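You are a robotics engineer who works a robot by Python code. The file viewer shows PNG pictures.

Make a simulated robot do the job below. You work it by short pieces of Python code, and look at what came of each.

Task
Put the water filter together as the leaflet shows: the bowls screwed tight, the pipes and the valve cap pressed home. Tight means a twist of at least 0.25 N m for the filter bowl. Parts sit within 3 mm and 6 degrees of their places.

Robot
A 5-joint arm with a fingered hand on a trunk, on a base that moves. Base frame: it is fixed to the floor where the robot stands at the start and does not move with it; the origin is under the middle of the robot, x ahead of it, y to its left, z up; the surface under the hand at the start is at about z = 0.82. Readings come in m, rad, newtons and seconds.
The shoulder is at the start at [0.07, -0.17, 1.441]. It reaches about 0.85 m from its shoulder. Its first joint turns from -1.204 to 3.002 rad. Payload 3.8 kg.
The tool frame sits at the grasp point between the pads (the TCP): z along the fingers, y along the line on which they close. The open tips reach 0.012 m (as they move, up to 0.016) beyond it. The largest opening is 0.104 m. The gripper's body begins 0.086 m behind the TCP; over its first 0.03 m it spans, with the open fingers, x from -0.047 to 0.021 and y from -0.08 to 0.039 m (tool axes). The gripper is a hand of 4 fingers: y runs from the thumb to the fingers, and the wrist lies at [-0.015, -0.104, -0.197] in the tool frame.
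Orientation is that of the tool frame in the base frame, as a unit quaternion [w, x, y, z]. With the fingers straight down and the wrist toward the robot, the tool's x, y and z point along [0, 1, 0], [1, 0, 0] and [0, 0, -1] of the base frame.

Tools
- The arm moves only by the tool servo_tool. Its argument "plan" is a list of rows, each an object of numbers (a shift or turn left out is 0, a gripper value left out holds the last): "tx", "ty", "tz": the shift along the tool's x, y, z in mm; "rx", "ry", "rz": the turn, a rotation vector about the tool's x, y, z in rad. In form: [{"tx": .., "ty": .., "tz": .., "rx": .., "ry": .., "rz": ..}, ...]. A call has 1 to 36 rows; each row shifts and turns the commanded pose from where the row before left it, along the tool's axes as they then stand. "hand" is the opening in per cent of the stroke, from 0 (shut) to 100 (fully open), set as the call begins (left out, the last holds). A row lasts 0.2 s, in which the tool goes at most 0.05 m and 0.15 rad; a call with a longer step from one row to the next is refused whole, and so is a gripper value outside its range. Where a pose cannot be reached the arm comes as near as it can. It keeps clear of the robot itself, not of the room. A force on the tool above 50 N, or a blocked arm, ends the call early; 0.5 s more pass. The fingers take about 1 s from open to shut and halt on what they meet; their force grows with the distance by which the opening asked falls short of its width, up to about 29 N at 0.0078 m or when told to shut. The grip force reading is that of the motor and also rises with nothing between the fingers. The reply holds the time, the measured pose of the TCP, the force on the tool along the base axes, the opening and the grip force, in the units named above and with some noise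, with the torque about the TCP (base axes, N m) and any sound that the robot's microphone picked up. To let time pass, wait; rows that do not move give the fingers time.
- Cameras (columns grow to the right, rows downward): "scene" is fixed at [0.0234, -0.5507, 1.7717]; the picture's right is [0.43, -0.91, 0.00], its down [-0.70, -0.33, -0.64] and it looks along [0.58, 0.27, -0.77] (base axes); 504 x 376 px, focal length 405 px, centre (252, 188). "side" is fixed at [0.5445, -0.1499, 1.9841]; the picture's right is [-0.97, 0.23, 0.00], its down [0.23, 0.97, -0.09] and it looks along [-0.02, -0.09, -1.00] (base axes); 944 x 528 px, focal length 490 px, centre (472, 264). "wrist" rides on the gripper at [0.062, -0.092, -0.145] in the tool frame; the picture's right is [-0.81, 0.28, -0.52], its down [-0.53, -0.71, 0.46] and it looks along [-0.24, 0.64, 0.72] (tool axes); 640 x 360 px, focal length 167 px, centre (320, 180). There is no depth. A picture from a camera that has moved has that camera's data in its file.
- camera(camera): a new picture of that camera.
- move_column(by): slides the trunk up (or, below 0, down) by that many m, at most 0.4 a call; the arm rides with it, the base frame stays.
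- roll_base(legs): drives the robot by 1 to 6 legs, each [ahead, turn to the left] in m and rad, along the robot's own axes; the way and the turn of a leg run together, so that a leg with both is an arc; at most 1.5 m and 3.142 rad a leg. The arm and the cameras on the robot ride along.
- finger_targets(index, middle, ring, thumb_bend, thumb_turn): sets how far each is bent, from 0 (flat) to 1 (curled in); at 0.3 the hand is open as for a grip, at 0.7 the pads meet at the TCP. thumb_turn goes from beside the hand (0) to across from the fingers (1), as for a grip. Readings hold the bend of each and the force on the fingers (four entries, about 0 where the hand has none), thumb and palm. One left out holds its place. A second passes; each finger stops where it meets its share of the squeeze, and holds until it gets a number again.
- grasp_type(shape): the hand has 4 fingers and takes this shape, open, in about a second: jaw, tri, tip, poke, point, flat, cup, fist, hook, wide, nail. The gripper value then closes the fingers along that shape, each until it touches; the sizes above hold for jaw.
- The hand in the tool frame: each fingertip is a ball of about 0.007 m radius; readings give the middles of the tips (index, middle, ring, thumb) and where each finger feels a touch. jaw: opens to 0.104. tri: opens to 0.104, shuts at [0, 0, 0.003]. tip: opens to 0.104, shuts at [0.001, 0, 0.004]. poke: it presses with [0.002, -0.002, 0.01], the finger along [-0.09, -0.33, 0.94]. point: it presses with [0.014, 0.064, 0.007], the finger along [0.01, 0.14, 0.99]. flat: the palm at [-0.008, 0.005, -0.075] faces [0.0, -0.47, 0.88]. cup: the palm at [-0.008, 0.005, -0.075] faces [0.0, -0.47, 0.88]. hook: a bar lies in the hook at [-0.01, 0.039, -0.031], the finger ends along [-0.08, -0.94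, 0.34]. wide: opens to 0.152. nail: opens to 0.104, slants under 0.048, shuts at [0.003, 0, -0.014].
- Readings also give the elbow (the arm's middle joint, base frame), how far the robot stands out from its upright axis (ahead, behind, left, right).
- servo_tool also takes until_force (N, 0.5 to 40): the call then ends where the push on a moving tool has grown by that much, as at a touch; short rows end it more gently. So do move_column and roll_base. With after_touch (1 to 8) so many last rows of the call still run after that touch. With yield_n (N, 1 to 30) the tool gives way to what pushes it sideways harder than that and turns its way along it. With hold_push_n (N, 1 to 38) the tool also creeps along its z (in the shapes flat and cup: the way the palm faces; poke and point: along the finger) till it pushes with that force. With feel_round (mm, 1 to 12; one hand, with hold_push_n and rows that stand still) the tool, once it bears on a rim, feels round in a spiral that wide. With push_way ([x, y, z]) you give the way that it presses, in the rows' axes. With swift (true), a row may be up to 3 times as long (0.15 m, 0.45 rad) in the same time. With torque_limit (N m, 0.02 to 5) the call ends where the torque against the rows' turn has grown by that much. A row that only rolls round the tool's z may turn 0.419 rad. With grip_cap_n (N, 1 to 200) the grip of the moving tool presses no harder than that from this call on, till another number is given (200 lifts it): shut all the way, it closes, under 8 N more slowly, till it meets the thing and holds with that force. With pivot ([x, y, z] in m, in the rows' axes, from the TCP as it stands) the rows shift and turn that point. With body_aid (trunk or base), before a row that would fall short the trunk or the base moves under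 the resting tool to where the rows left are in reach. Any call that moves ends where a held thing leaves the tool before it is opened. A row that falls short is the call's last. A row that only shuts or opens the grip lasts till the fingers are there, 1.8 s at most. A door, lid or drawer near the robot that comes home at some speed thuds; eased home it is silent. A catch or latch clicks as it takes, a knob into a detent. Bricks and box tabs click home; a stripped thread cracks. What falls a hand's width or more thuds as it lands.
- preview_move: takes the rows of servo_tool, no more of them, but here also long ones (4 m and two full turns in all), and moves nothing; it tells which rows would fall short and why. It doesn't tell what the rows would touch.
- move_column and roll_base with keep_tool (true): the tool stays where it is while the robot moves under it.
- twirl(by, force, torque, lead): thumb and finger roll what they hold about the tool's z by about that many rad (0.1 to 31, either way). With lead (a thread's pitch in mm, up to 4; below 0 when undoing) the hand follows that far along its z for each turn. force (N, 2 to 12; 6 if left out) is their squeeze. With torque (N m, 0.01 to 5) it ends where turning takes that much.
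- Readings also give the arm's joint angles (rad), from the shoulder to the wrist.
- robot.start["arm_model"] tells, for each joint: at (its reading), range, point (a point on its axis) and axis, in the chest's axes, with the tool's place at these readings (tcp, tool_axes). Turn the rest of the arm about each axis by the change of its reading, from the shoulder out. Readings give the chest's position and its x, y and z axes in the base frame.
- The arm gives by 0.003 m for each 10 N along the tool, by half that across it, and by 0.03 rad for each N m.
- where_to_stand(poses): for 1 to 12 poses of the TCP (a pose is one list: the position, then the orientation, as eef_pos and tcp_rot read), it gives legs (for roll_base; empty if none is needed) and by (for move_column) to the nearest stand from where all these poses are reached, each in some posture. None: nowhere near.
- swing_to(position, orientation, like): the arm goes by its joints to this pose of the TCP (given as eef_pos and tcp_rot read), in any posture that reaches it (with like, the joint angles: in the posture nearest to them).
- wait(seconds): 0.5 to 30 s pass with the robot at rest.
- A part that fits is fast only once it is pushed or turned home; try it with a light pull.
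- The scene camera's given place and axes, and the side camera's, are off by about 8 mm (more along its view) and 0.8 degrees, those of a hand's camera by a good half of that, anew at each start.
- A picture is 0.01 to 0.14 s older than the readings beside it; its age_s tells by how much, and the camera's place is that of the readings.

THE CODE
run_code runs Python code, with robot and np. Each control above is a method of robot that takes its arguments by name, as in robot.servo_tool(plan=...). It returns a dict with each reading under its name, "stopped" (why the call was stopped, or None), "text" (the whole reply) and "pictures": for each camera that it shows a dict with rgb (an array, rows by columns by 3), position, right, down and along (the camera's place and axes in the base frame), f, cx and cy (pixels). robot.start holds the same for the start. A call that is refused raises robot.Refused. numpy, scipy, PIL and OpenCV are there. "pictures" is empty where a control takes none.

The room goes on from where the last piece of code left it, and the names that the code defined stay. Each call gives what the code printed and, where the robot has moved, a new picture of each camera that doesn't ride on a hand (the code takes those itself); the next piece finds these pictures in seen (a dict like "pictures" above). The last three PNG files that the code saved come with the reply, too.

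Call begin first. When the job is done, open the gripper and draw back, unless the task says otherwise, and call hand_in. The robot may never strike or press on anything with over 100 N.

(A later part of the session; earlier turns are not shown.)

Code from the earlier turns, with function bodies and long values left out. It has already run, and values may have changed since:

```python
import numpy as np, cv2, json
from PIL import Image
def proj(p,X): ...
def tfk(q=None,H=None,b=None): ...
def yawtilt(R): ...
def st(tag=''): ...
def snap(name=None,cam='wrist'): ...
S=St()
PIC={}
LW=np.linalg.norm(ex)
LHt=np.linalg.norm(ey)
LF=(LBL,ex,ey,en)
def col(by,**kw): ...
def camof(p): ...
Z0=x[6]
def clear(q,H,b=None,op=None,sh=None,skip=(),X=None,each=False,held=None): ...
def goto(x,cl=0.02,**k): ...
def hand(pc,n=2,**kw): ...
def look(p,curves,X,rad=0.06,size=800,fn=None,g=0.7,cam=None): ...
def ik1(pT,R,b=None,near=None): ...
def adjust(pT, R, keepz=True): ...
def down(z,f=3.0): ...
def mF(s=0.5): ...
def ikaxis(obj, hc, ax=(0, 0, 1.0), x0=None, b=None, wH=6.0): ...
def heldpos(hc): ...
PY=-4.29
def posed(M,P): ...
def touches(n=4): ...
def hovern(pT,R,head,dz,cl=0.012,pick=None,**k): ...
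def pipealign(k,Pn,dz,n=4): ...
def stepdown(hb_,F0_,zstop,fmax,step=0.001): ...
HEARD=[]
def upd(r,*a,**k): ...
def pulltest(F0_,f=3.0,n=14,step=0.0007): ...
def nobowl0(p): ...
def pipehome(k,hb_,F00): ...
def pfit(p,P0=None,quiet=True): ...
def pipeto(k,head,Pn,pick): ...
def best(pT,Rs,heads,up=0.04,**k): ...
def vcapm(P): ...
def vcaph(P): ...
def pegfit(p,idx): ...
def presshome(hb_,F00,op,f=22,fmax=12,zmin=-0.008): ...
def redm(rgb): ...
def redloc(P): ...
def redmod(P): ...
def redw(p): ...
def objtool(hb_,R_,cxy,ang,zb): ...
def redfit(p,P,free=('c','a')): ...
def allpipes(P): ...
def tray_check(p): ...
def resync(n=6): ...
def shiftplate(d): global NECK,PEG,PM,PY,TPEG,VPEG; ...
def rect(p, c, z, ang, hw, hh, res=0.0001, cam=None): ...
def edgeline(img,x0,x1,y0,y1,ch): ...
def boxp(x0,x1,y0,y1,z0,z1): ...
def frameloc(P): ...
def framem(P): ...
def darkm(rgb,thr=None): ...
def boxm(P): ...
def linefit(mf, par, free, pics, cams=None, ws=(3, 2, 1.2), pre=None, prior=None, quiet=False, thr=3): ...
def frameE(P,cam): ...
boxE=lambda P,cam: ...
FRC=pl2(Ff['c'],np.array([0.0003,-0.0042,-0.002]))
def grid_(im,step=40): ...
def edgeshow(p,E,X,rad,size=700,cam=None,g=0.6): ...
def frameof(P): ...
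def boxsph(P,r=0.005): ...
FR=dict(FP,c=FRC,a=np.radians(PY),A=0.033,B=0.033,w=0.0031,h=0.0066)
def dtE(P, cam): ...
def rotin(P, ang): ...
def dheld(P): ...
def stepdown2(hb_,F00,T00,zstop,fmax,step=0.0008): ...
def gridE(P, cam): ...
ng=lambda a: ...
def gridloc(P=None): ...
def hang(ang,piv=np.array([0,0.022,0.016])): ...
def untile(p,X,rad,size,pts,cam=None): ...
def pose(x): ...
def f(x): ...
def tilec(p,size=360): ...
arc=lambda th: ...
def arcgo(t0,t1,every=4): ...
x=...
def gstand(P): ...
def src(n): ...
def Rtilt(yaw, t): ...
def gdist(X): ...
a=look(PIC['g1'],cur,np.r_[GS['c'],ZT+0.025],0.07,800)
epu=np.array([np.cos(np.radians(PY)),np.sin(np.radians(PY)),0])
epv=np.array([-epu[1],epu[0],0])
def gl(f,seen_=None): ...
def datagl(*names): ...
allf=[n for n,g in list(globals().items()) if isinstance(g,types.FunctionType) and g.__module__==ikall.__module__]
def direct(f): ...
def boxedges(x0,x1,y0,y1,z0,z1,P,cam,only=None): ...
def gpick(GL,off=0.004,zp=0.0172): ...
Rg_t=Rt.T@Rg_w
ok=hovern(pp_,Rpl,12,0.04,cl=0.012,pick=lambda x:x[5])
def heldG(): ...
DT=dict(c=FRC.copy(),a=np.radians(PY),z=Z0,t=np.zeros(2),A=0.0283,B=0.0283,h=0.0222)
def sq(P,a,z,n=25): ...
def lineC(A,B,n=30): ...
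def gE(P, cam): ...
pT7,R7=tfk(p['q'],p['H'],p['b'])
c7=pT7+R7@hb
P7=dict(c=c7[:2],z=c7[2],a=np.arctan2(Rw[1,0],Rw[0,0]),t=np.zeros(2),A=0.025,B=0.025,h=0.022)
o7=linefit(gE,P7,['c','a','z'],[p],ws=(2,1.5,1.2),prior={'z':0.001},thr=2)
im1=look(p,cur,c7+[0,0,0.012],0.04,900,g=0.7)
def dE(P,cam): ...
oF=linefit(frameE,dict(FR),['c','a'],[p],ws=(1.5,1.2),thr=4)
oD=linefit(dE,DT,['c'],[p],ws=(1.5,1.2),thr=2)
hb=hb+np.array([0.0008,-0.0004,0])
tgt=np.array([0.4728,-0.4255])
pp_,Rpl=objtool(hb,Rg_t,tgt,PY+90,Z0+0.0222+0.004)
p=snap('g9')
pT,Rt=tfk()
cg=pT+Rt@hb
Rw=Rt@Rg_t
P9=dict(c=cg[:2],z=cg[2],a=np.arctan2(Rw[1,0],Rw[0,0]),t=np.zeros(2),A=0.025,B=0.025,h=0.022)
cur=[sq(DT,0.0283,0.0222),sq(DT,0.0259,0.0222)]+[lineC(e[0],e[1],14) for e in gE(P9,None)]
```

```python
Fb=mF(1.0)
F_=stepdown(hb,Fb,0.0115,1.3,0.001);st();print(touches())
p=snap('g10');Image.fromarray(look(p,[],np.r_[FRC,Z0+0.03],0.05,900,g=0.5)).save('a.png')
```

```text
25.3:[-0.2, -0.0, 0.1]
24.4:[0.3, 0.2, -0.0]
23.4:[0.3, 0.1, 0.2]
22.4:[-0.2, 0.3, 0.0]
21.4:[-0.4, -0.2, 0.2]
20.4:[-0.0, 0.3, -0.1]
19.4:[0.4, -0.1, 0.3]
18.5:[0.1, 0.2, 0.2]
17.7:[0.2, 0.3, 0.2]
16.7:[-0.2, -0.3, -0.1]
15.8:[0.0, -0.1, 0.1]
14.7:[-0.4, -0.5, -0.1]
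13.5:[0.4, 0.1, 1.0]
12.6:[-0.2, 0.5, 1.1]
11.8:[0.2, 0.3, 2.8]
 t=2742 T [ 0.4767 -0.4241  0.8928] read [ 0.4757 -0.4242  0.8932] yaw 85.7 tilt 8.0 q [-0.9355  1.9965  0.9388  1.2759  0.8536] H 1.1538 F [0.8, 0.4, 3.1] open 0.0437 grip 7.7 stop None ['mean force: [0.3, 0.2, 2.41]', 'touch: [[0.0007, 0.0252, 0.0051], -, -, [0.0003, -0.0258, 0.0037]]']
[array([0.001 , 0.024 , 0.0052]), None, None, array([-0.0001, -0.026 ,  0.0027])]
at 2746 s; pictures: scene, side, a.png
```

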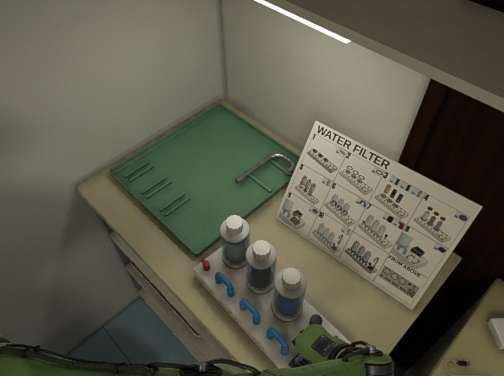

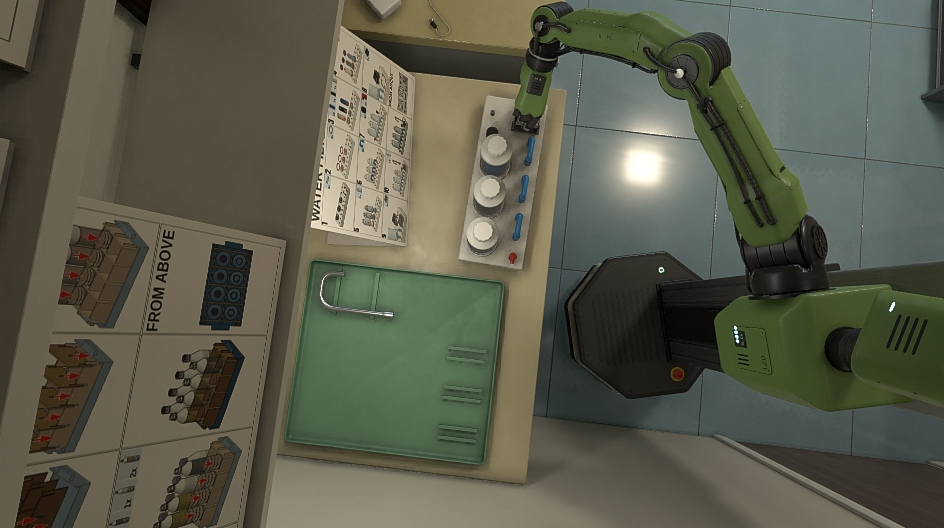

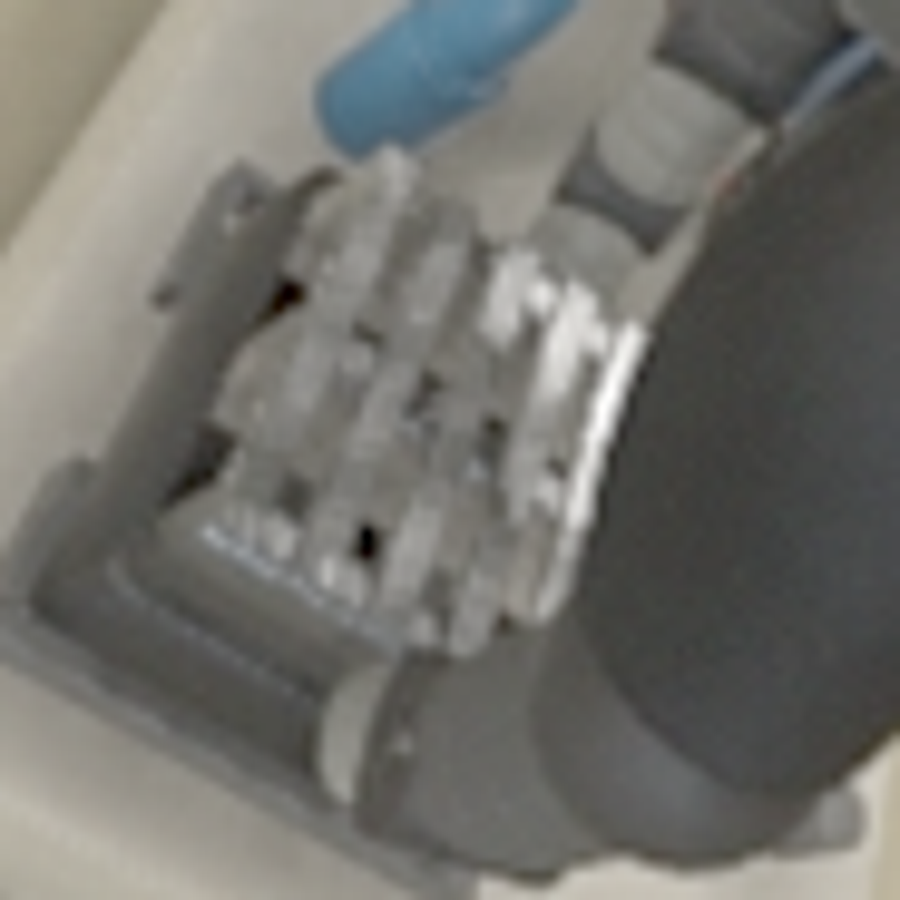

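```python
col(0.0015);print(mF()-Fb)
print(clear(S.q,S.H,op=0.055,skip=('dtray',),held=np.zeros((0,4)),each=True))
hand(0,3,grip_cap_n=3);hand(52,6);st();print(mF()-Fb);print(touches(),HEARD[-2:])
S.held=None
p=snap('g11');a=look(p,[],np.r_[FRC,Z0+0.03],0.05,900,g=0.5)
col(0.05);st();p=snap('g12')
GD2=dict(c=tgt.copy(),a=np.radians(PY+90),z=Z0+0.0025,t=np.zeros(2),A=0.025,B=0.025,h=0.022)
cur=[sq(GD2,0.025,0.022),sq(DT,0.0283,0.0222)]
Image.fromarray(np.hstack([a,look(p,cur,np.r_[FRC,Z0+0.02],0.05,900,g=0.5)])).save('a.png')
```

```text
[-0.1108 -0.2055  1.27  ]
{'pp2:0': 0.0072, 'frameL': 0.0163, 'frameR': 0.0172, 'pp2:1': 0.0174, 'plate': 0.0233}
 t=2751 T [ 0.4766 -0.4242  0.8947] read [ 0.4771 -0.4243  0.8935] yaw 85.7 tilt 8.0 q [-0.935   1.9965  0.9383  1.2771  0.8539] H 1.1553 F [-0.3, 1.0, 0.6] open 0.0538 grip 0.1 stop None ['mean force: [0.01, -0.05, 0.08]', "joints allow a turn about the tool's z of: [0.0, 0.0]"]
[ 0.1202 -0.0127  0.2   ]
Traceback (most recent call last):
  File "code246", line 3, in <module>
    hand(0,3,grip_cap_n=3);hand(52,6);st();print(mF()-Fb);print(touches(),HEARD[-2:])
                                                                ~~~~~~~^^
  File "code142", line 12, in touches
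    col(0.001 if i%2==0 else -0.001);T_.append(S.r['touch']);T_.append(wait()['touch'])
                                               ~~~^^^^^^^^^
KeyError: 'touch'
at 2752 s; pictures: scene, side
```

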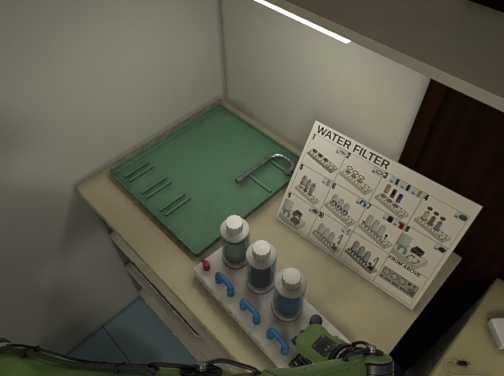

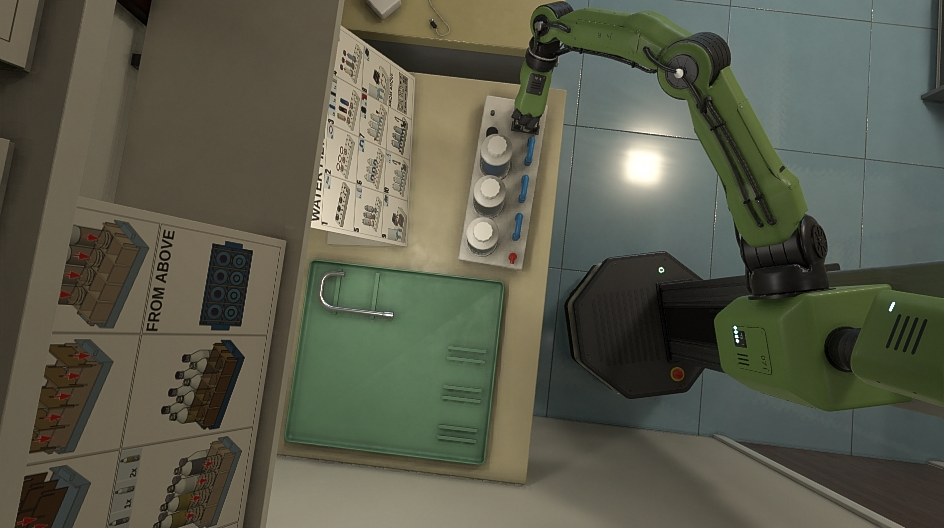

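```python
S.held=None;print(HEARD[-2:])
p=snap('g11');a=look(p,[],np.r_[FRC,Z0+0.03],0.05,900,g=0.5)
col(0.05);st();p=snap('g12')
GD2=dict(c=tgt.copy(),a=np.radians(PY+90),z=Z0+0.0025,t=np.zeros(2),A=0.025,B=0.025,h=0.022)
cur=[sq(GD2,0.025,0.022),sq(DT,0.0283,0.0222)]
Image.fromarray(np.hstack([a,look(p,cur,np.r_[FRC,Z0+0.02],0.05,900,g=0.5)])).save('a.png')
```

```text
[(2237.4, 'heard: pop'), (2331.0, 'heard: snap')]
 t=2753 T [ 0.4767 -0.4243  0.9456] read [ 0.477  -0.4244  0.9446] yaw 85.7 tilt 8.0 q [-0.9352  1.9966  0.9383  1.2768  0.8538] H 1.2063 F [-0.6, 0.4, 0.6] open 0.0538 grip 0.2 stop None
at 2753 s; pictures: scene, side, a.png
```

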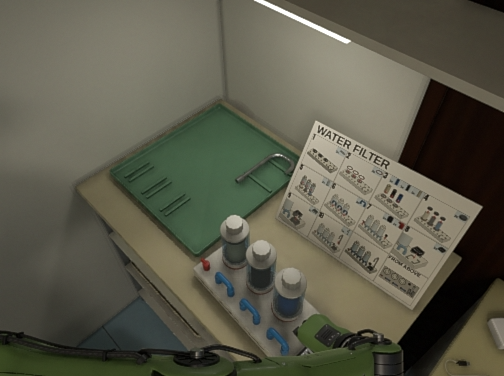

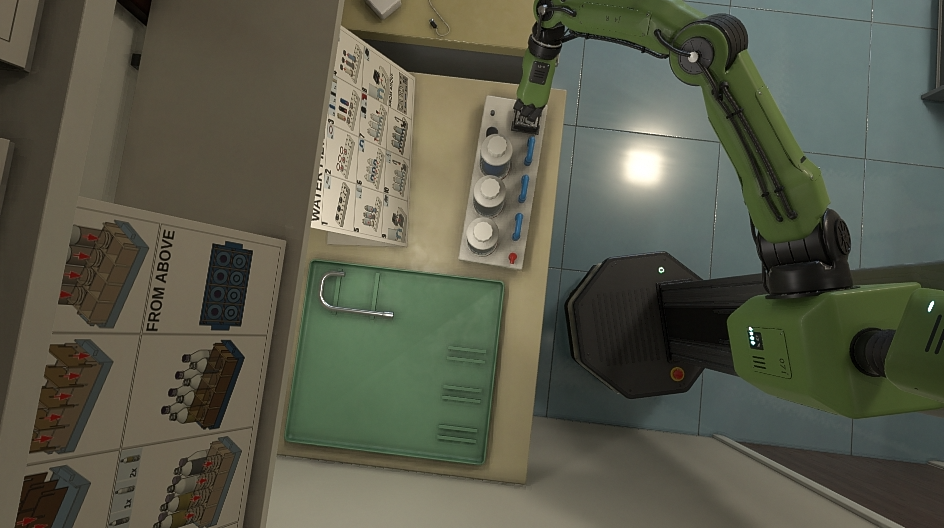

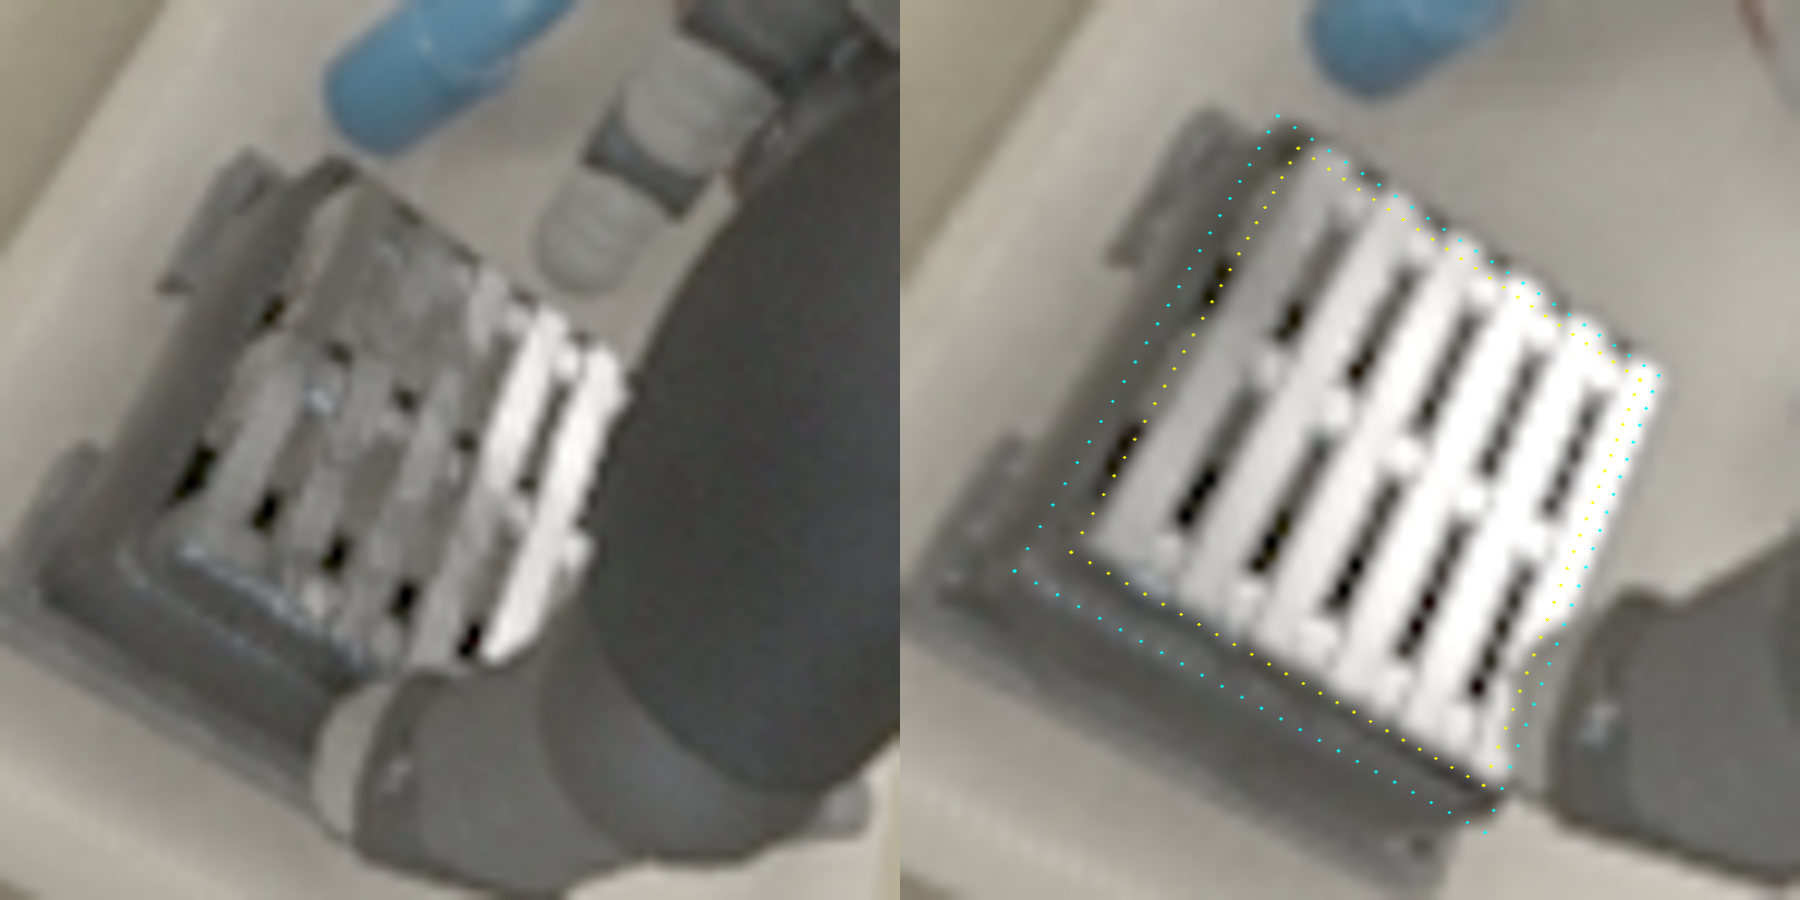

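```python
def gtop(P,cam):
    a,b,h=P['A'],P['B'],P['h'];L=[]
    for y in np.linspace(-0.0222,0.0222,6)[:-1]+0.00444:
        pass
    for A_,B_ in (([-a,b,h],[-a,-b,h]),([-a,b,h],[a,b,h]),([a,b,h],[a,-b,h]),([-a,-b,h],[a,-b,h])):
        V=posed([np.array([A_,B_],float)],P)[0];L.append((V[0],V[1],0))
    return L
ims=[]
for dz in (0.0,0.003):
    P_=dict(GD2,z=GD2['z']+dz)
    cur=[sq(P_,0.0248,0.022),sq(DT,0.0283,0.0222)]
    ims.append(np.hstack([look(PIC[k],cur,np.r_[FRC,Z0+0.022],0.045,600,g=gg) for k,gg in (('g11',0.5),('g12',0.8))]+[look(PIC['g8'],[sq(DT,0.0259,0.0025+dz),sq(DT,0.0259,0.0222)],np.r_[FRC,Z0+0.015],0.045,600,g=0.4)]))
Image.fromarray(np.vstack(ims)).save('a.png')
```

```text
at 2753 s; pictures: a.png
```

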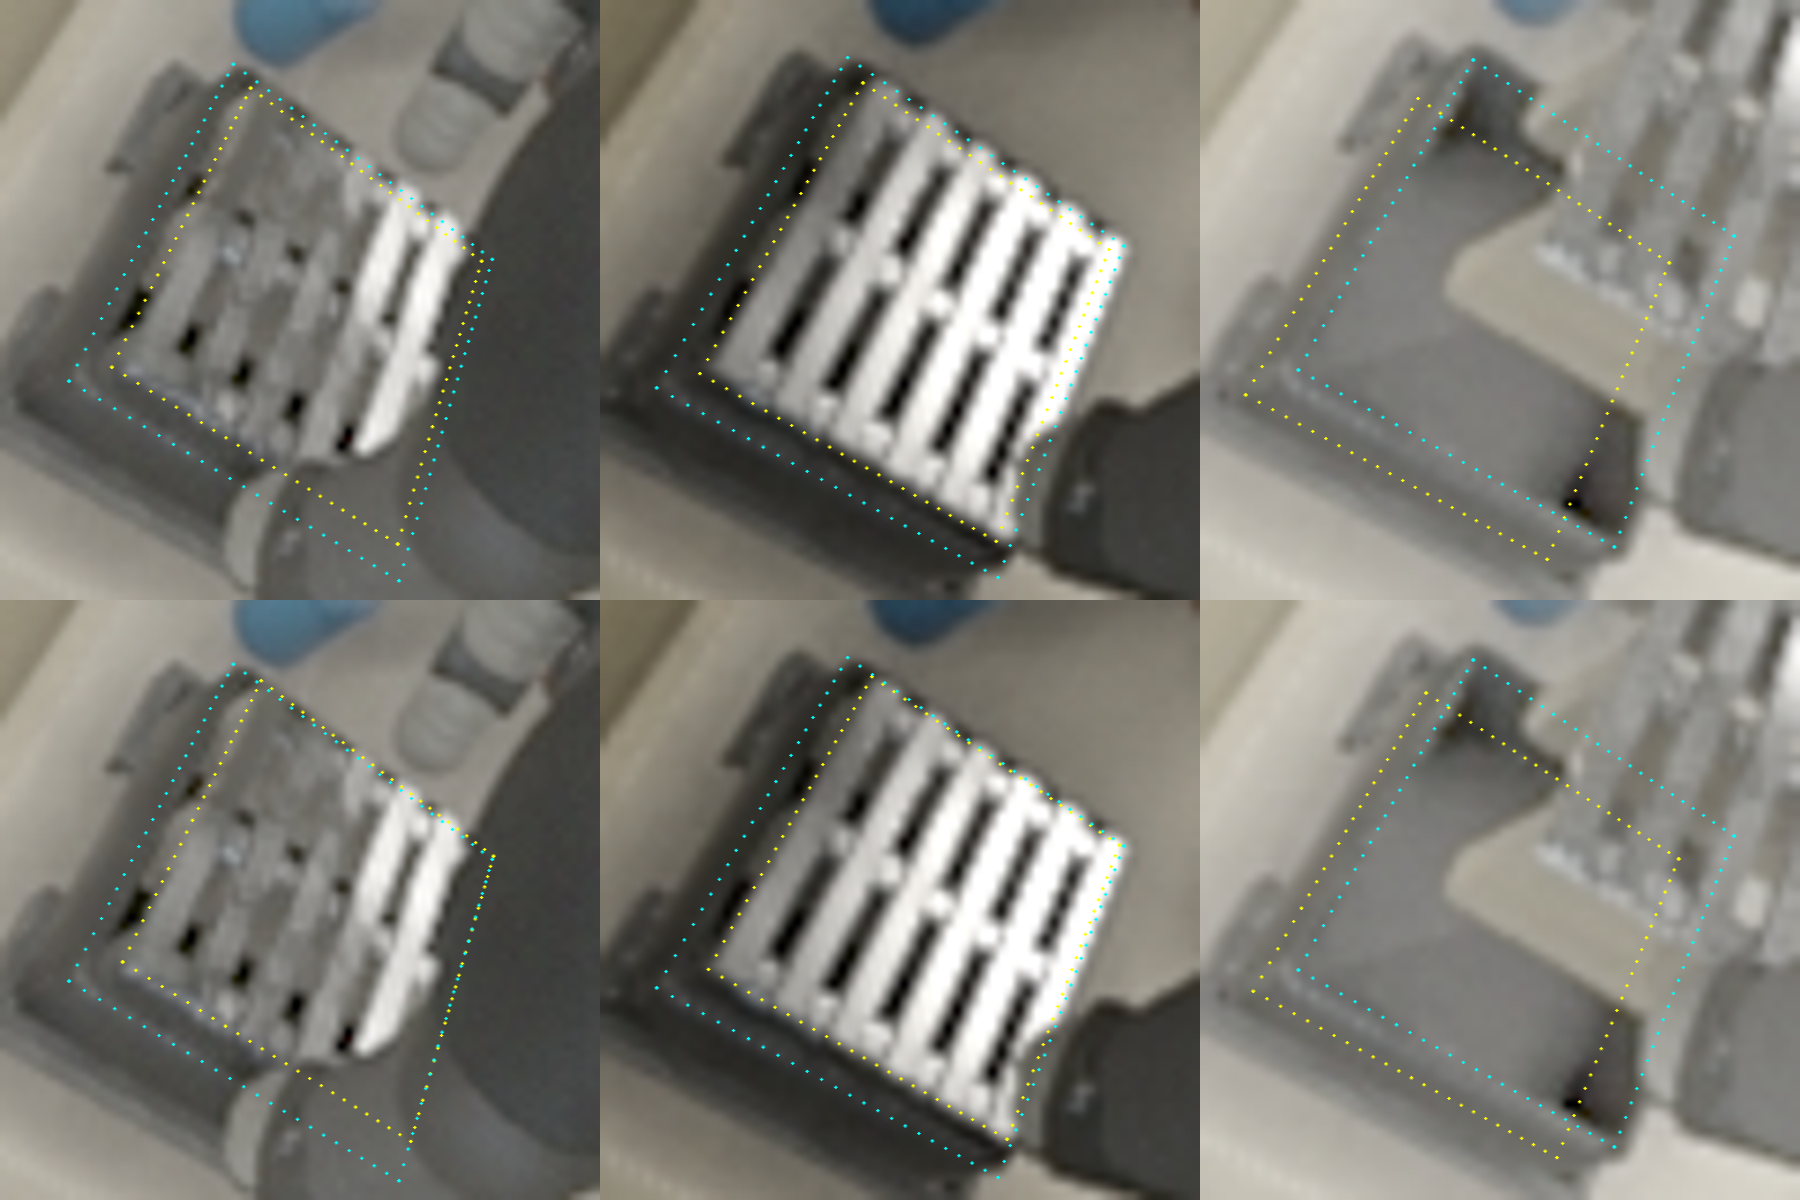

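```python
hand(0,8,grip_cap_n=4);st();print(S.r['fingertips'] if 'fingertips' in S.r else [k for k in S.r.keys()])
pT,Rt=tfk();tipb=lambda: (tfk()[0]+tfk()[1]@np.array([0,0,0.0035]))-[0,0,0.007]
adjust(pT+np.r_[tgt-tipb()[:2],0]+0.0044*epu,Rt);print(tipb())
down(tfk()[0][2]-(tipb()[2]-Z0-0.032),2.0);Fb=mF(1.0)
for i in range(14):
    col(-0.0008);F_=mF()-Fb;print('%.1f'%((tipb()[2]-Z0)*1e3),F_.round(1))
    if F_[2]>4.5: break
p=snap('g13');col(0.02);print(mF()-Fb)
```

```text
t=2757 T [ 0.4766 -0.4243  0.9456] read [ 0.4753 -0.4253  0.9447] yaw 85.7 tilt 8.0 q [-0.9352  1.9966  0.9383  1.2768  0.8538] H 1.2063 F [-0.6, -0.6, 0.2] open 0.0002 grip 3.8 stop None ['mean force: [-0.15, -0.01, 0.01]', "joints allow a turn about the tool's z of: [0.0, 0.0]"]
[[0.0019, 0.0054, 0.0044], [-0.0094, -0.003, -0.055], [-0.0249, -0.0049, -0.0625], [0.0, -0.0055, 0.003]]
[ 0.4769 -0.4256  0.9351]
31.2 [-0.2 -0.2 -0.1]
30.3 [-0.1 -0.3  0.1]
29.5 [-0.2 -0.2  0.2]
28.8 [-0.4 -0.7  2.6]
28.1 [-0.2 -1.5  4.8]
[-0.389  -0.0345  0.35  ]
at 2772 s; pictures: scene, side
```

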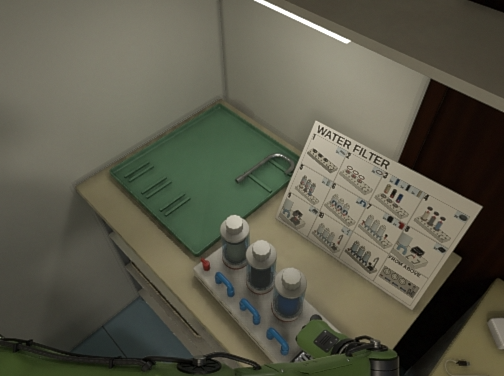

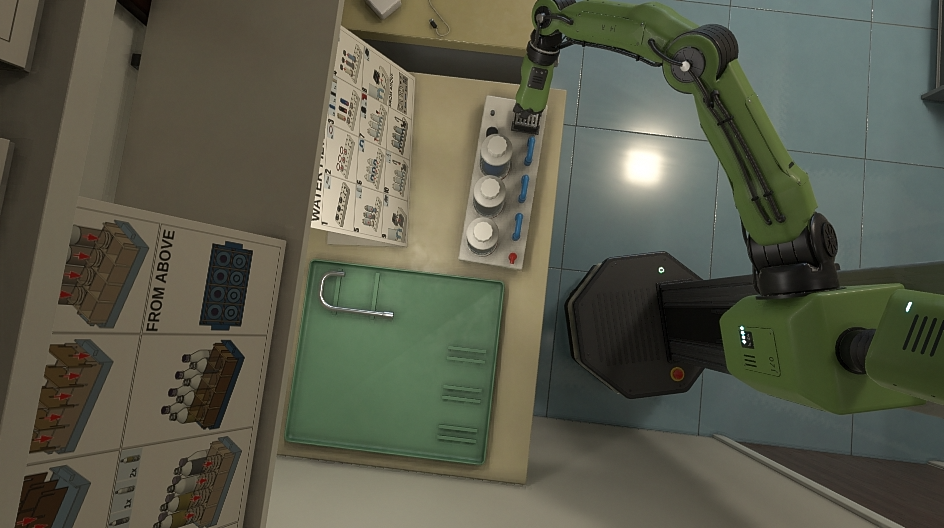

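```python
col(0.01);pT,Rt=tfk();t2=np.array([0.4728,-0.4255])+0.052*epu[:2]-0.02*epv[:2]
x=ik1(pT+np.r_[t2-tipb()[:2],0],Rt);xl=x.copy();xl[5]-=tipb()[2]-Z0;print(clear(xl[:5],xl[5],skip=('plate',),each=True))
adjust(pT+np.r_[t2-tipb()[:2],0],Rt)
down(tfk()[0][2]-(tipb()[2]-Z0-0.0045),2.0);Fb=mF(1.0)
for i in range(10):
    col(-0.0008);F_=mF()-Fb;print('%.1f'%((tipb()[2]-Z0)*1e3),F_.round(1))
    if F_[2]>2.5: break
p=snap('g14');col(0.06);print(mF()-Fb)
print(LF,LW,LHt)
for k in ['TL','BL','BR','TR','c0','c1','c2','c3','c4','c5','c6','c7','c8','c9','c10']:
    c_=camof(PIC[k]);print(k,c_['position'].round(3),c_['along'].round(2))
print([n for n in allf if 'leaf' in n.lower() or 'LF' in direct(globals()[n])])
```

```text
Traceback (most recent call last):
  File "code250", line 2, in <module>
    x=ik1(pT+np.r_[t2-tipb()[:2],0],Rt);xl=x.copy();xl[5]-=tipb()[2]-Z0;print(clear(xl[:5],xl[5],skip=('plate',),each=True))
  File "code36", line 48, in ik1
    assert e<1e-4 and jm(x)>0.01,(x,e)
           ^^^^^^^^^^^^^^^^^^^^^
AssertionError: (array([ 24.3029,  27.2521, -62.2248,  77.0507,  32.4265,   1.0371]), np.float64(0.04798863873924575))
at 2775 s; pictures: scene, side
```

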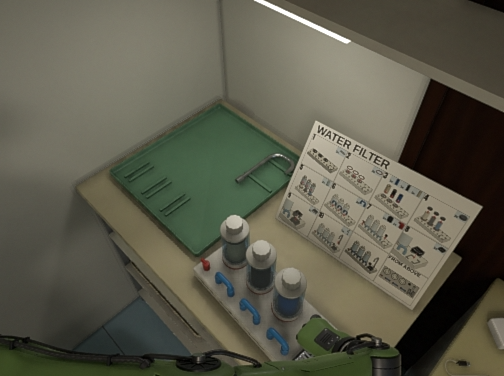

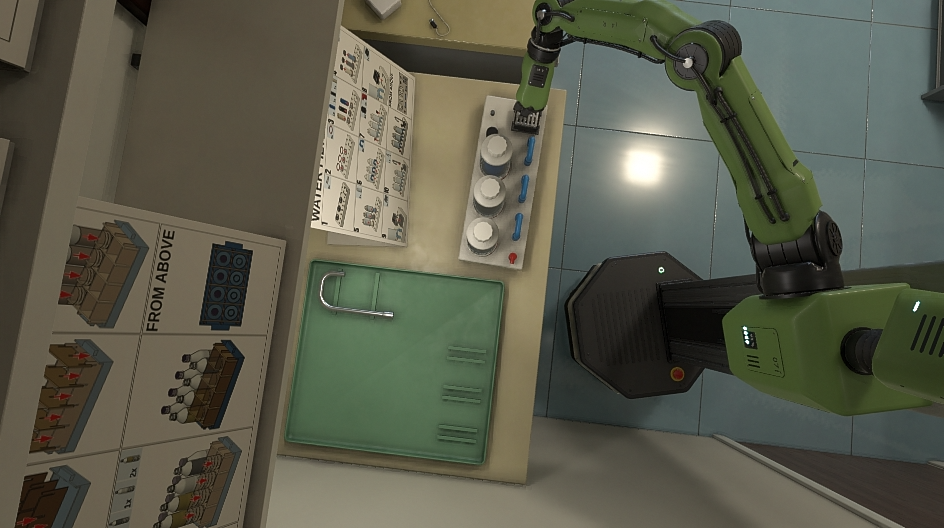

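```python
print(LF,LW,LHt)
for k in ['TL','BL','BR','TR','c0','c1','c2','c3','c4','c5','c6','c7','c8','c9','c10']:
    c_=camof(PIC[k]);print(k,c_['position'].round(3),c_['along'].round(2))
print([n for n in allf if 'leaf' in n.lower() or 'LF' in direct(globals()[n])])
th=[cv2.resize(PIC[k]['rgb'],(480,270)) for k in ['c0','c1','c2','c3','c4','c5','c6','c7','c8','c9','c10','BL']]
Image.fromarray(np.vstack([np.hstack(th[i:i+4]) for i in (0,4,8)])).save('a.png')
```

```text
(array([ 0.7293, -0.1035,  0.8315]), array([ 0.0474, -0.9989,  0.0012]), array([0.4834, 0.024 , 0.8751]), array([-0.8741, -0.0409,  0.484 ])) 0.41910546405409693 0.2981566240071685
TL [ 0.615 -0.288  1.11 ] [ 0.73 -0.46 -0.51]
BL [ 0.594 -0.2    1.054] [ 0.99 -0.05  0.12]
BR [ 0.569 -0.346  1.048] [0.99 0.02 0.15]
TR [ 0.599 -0.332  1.087] [ 0.75  0.49 -0.45]
c0 [ 0.465 -0.471  1.046] [ 0.61  0.71 -0.34]
c1 [ 0.438 -0.481  1.038] [ 0.84  0.46 -0.28]
c2 [ 0.385 -0.408  1.072] [ 0.7   0.33 -0.63]
c3 [ 0.431 -0.32   1.074] [ 0.78  0.12 -0.62]
c4 [ 0.452 -0.306  1.131] [ 0.49  0.42 -0.77]
c5 [ 0.383 -0.307  1.07 ] [ 0.91  0.05 -0.42]
c6 [ 0.358 -0.225  1.062] [ 0.87 -0.24 -0.43]
c7 [ 0.442 -0.286  1.077] [ 0.68  0.1  -0.72]
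c8 [ 0.465 -0.357  1.077] [ 0.46  0.52 -0.72]
c9 [ 0.468 -0.343  1.077] [ 0.64 -0.25 -0.72]
c10 [ 0.492 -0.375  1.087] [ 0.65  0.22 -0.72]
['clear', 'leafview', 'hitL']
at 2775 s; pictures: a.png
```

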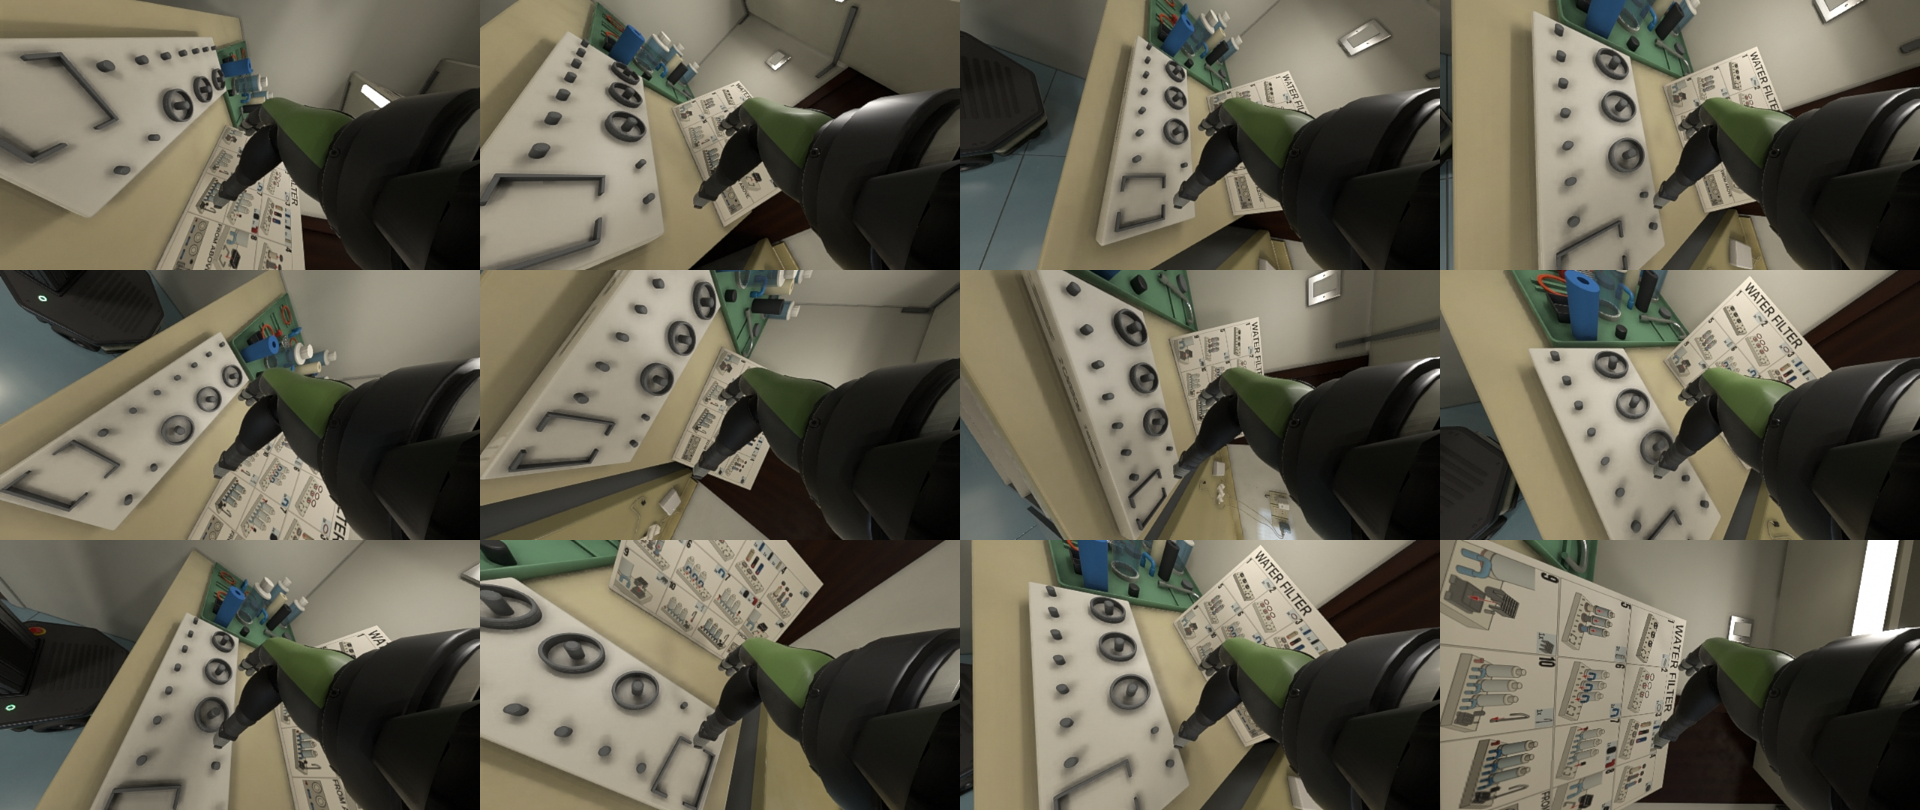

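```python
def lrect(p,x0,x1,y0,y1,res=0.00012):
    xs=np.arange(x0,x1,res);ys=np.arange(y1,y0,-res);X=LF[0]+xs[None,:,None]*LF[1]+ys[:,None,None]*LF[2]
    uv=proj(camof(p),X.reshape(-1,3)).reshape(len(ys),len(xs),2).astype(np.float32);im=cv2.remap(p['rgb'],uv[...,0],uv[...,1],cv2.INTER_LANCZOS4)
    return (255*np.clip(im/np.percentile(im,98),0,1)**0.75).astype(np.uint8)
Image.fromarray(lrect(PIC['BL'],0.0,0.215,0.0,0.105)).save('a.png')
Image.fromarray(lrect(PIC['BR'],0.2,0.42,0.0,0.105)).save('b.png')
```

```text
at 2775 s; pictures: a.png, b.png
```

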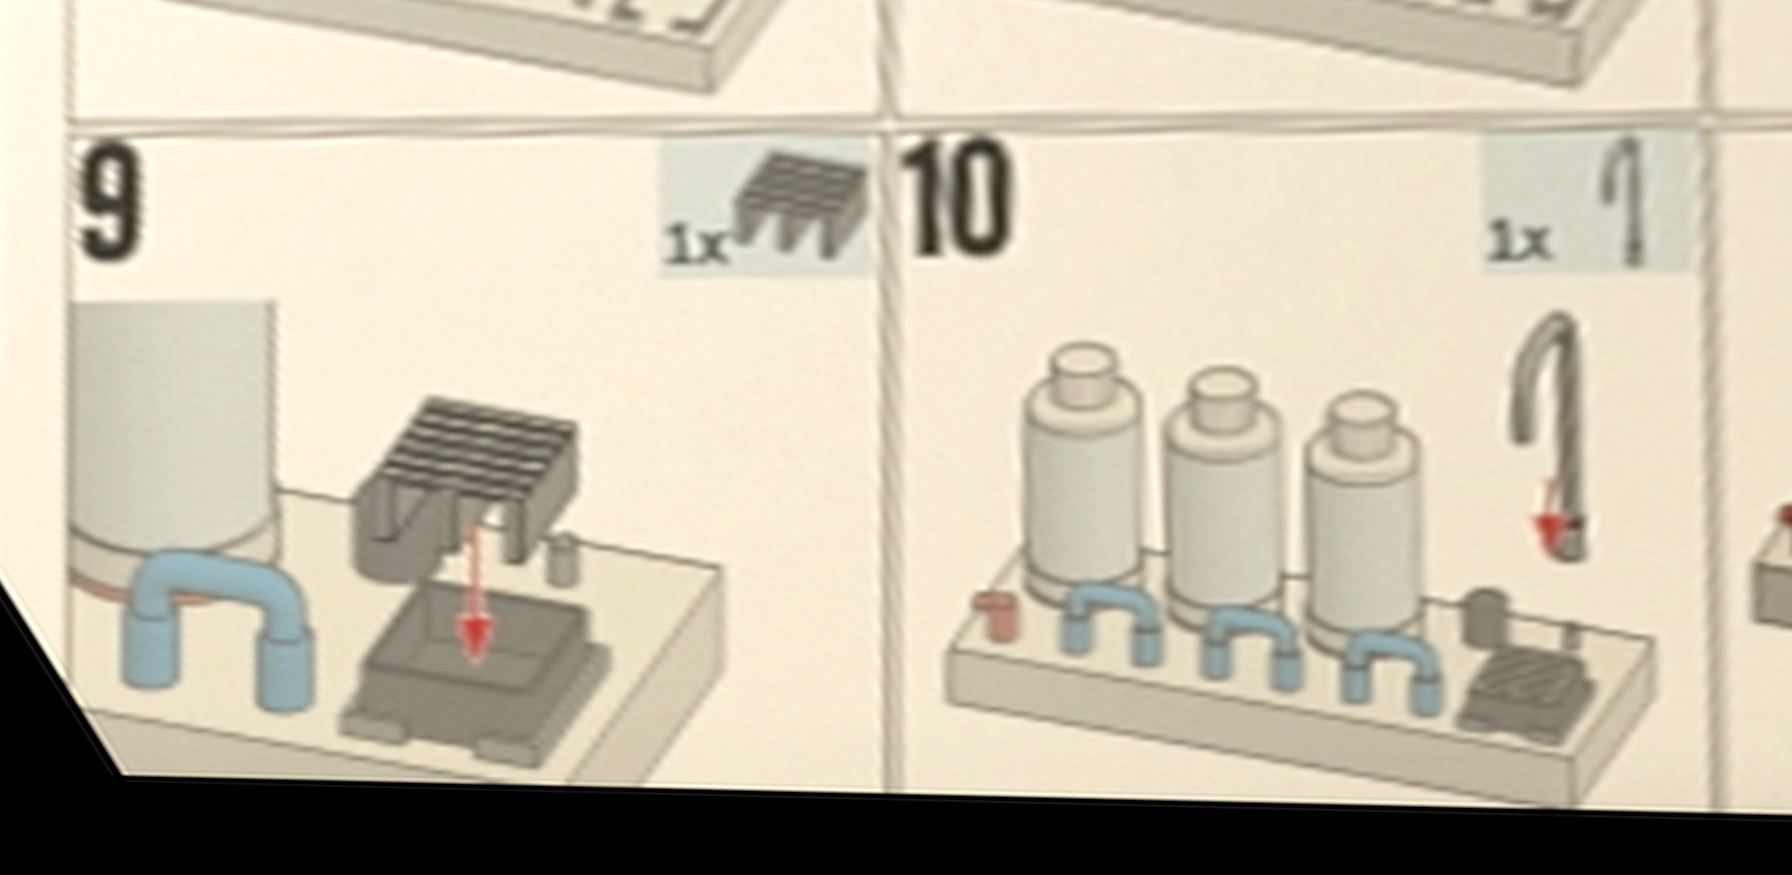

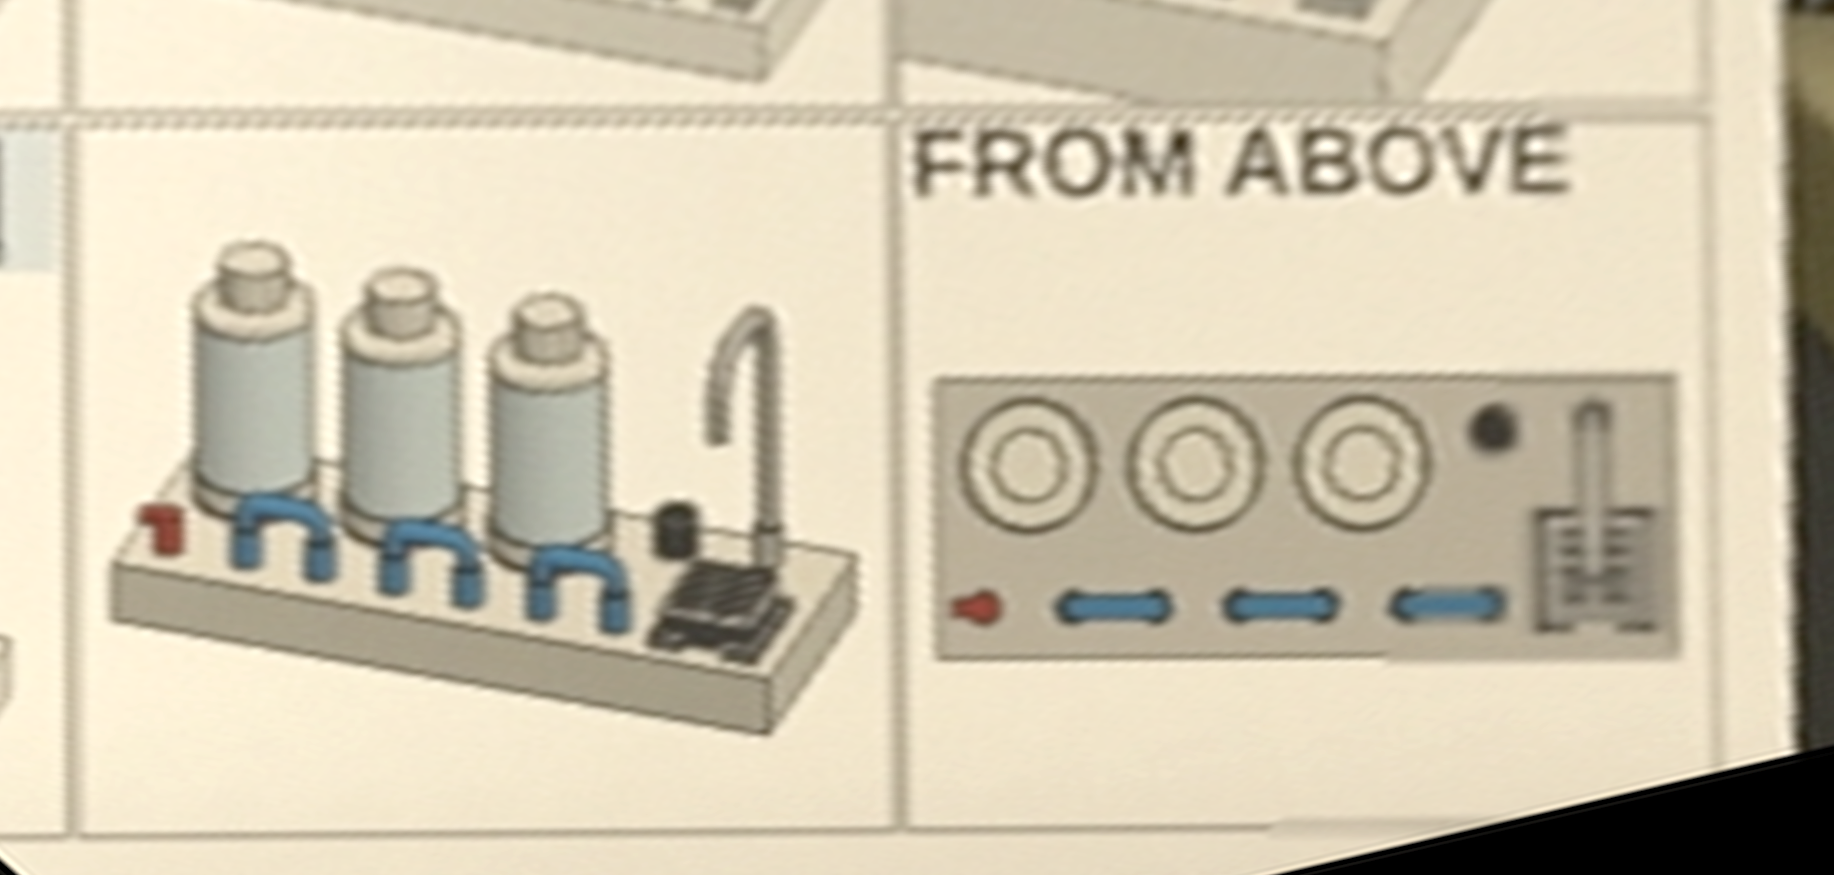

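```python
pT,Rt=tfk();axv=Rt.T@np.array([0,0,-1.]);hc_=np.array([0,0,0.0035])
x=ikaxis(np.r_[t2,tipb()[2]+0.007],hc_,axv);print(x.round(2),yawtilt(tfk(x[:5],x[5])[1]))
xl=x.copy();xl[5]-=tipb()[2]-Z0;c=clear(xl[:5],xl[5],skip=('plate',),each=True);print(c)
assert min(c.values())>0.005
assert goto(np.r_[x,S.b[2]],0.012);print(tipb())
down(tfk()[0][2]-(tipb()[2]-Z0-0.0045),2.0);Fb=mF(1.0)
for i in range(10):
    col(-0.0008);F_=mF()-Fb;print('%.1f'%((tipb()[2]-Z0)*1e3),F_.round(1))
    if F_[2]>2.5: break
p=snap('g14');col(0.07);print(mF()-Fb)
Image.fromarray(cv2.resize(p['rgb'],None,fx=2.8,fy=2.8,interpolation=cv2.INTER_CUBIC)).save('a.png')
```

```text
[-0.83  2.01  0.88  1.13  1.25  1.14] (np.float64(61.49085809155213), np.float64(7.931352351487113))
{'dtray': 0.0039, 'frameR': 0.005, 'peg8': 0.0138, 'vcap': 0.0308, 'frameL': 0.036}
Traceback (most recent call last):
  File "code253", line 4, in <module>
    assert min(c.values())>0.005
           ^^^^^^^^^^^^^^^^^^^^^
AssertionError
at 2775 s; pictures: none, as the robot has not moved
```

```python
t2=t2+0.005*epu[:2]-0.003*epv[:2]
x=ikaxis(np.r_[t2,tipb()[2]+0.007],hc_,axv);print(x.round(2),yawtilt(tfk(x[:5],x[5])[1]))
xl=x.copy();xl[5]-=tipb()[2]-Z0;c=clear(xl[:5],xl[5],skip=('plate',),each=True);print(c)
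assert min(c.values())>0.005
assert goto(np.r_[x,S.b[2]],0.012);print(tipb())
down(tfk()[0][2]-(tipb()[2]-Z0-0.0045),2.0);Fb=mF(1.0)
for i in range(10):
    col(-0.0008);F_=mF()-Fb;print('%.1f'%((tipb()[2]-Z0)*1e3),F_.round(1))
    if F_[2]>2.5: break
p=snap('g14');col(0.07);print(mF()-Fb)
Image.fromarray(cv2.resize(p['rgb'],None,fx=2.8,fy=2.8,interpolation=cv2.INTER_CUBIC)).save('a.png')
```

```text
[-0.83  2.01  0.87  1.11  1.29  1.14] (np.float64(58.71817348509649), np.float64(7.9313757002818415))
{'dtray': 0.0088, 'frameR': 0.0089, 'peg8': 0.0098, 'vcap': 0.0341, 'table': 0.04}
[ 0.5278 -0.4528  0.9182]
3.5 [-0.6 -0.   0.2]
2.6 [ 0.1 -0.1  0.3]
1.8 [ 0.2 -0.1  1.2]
1.1 [-0.1  0.4  3.3]
[ 0.0503 -0.5313  0.09  ]
at 2792 s; pictures: scene, side, a.png
```

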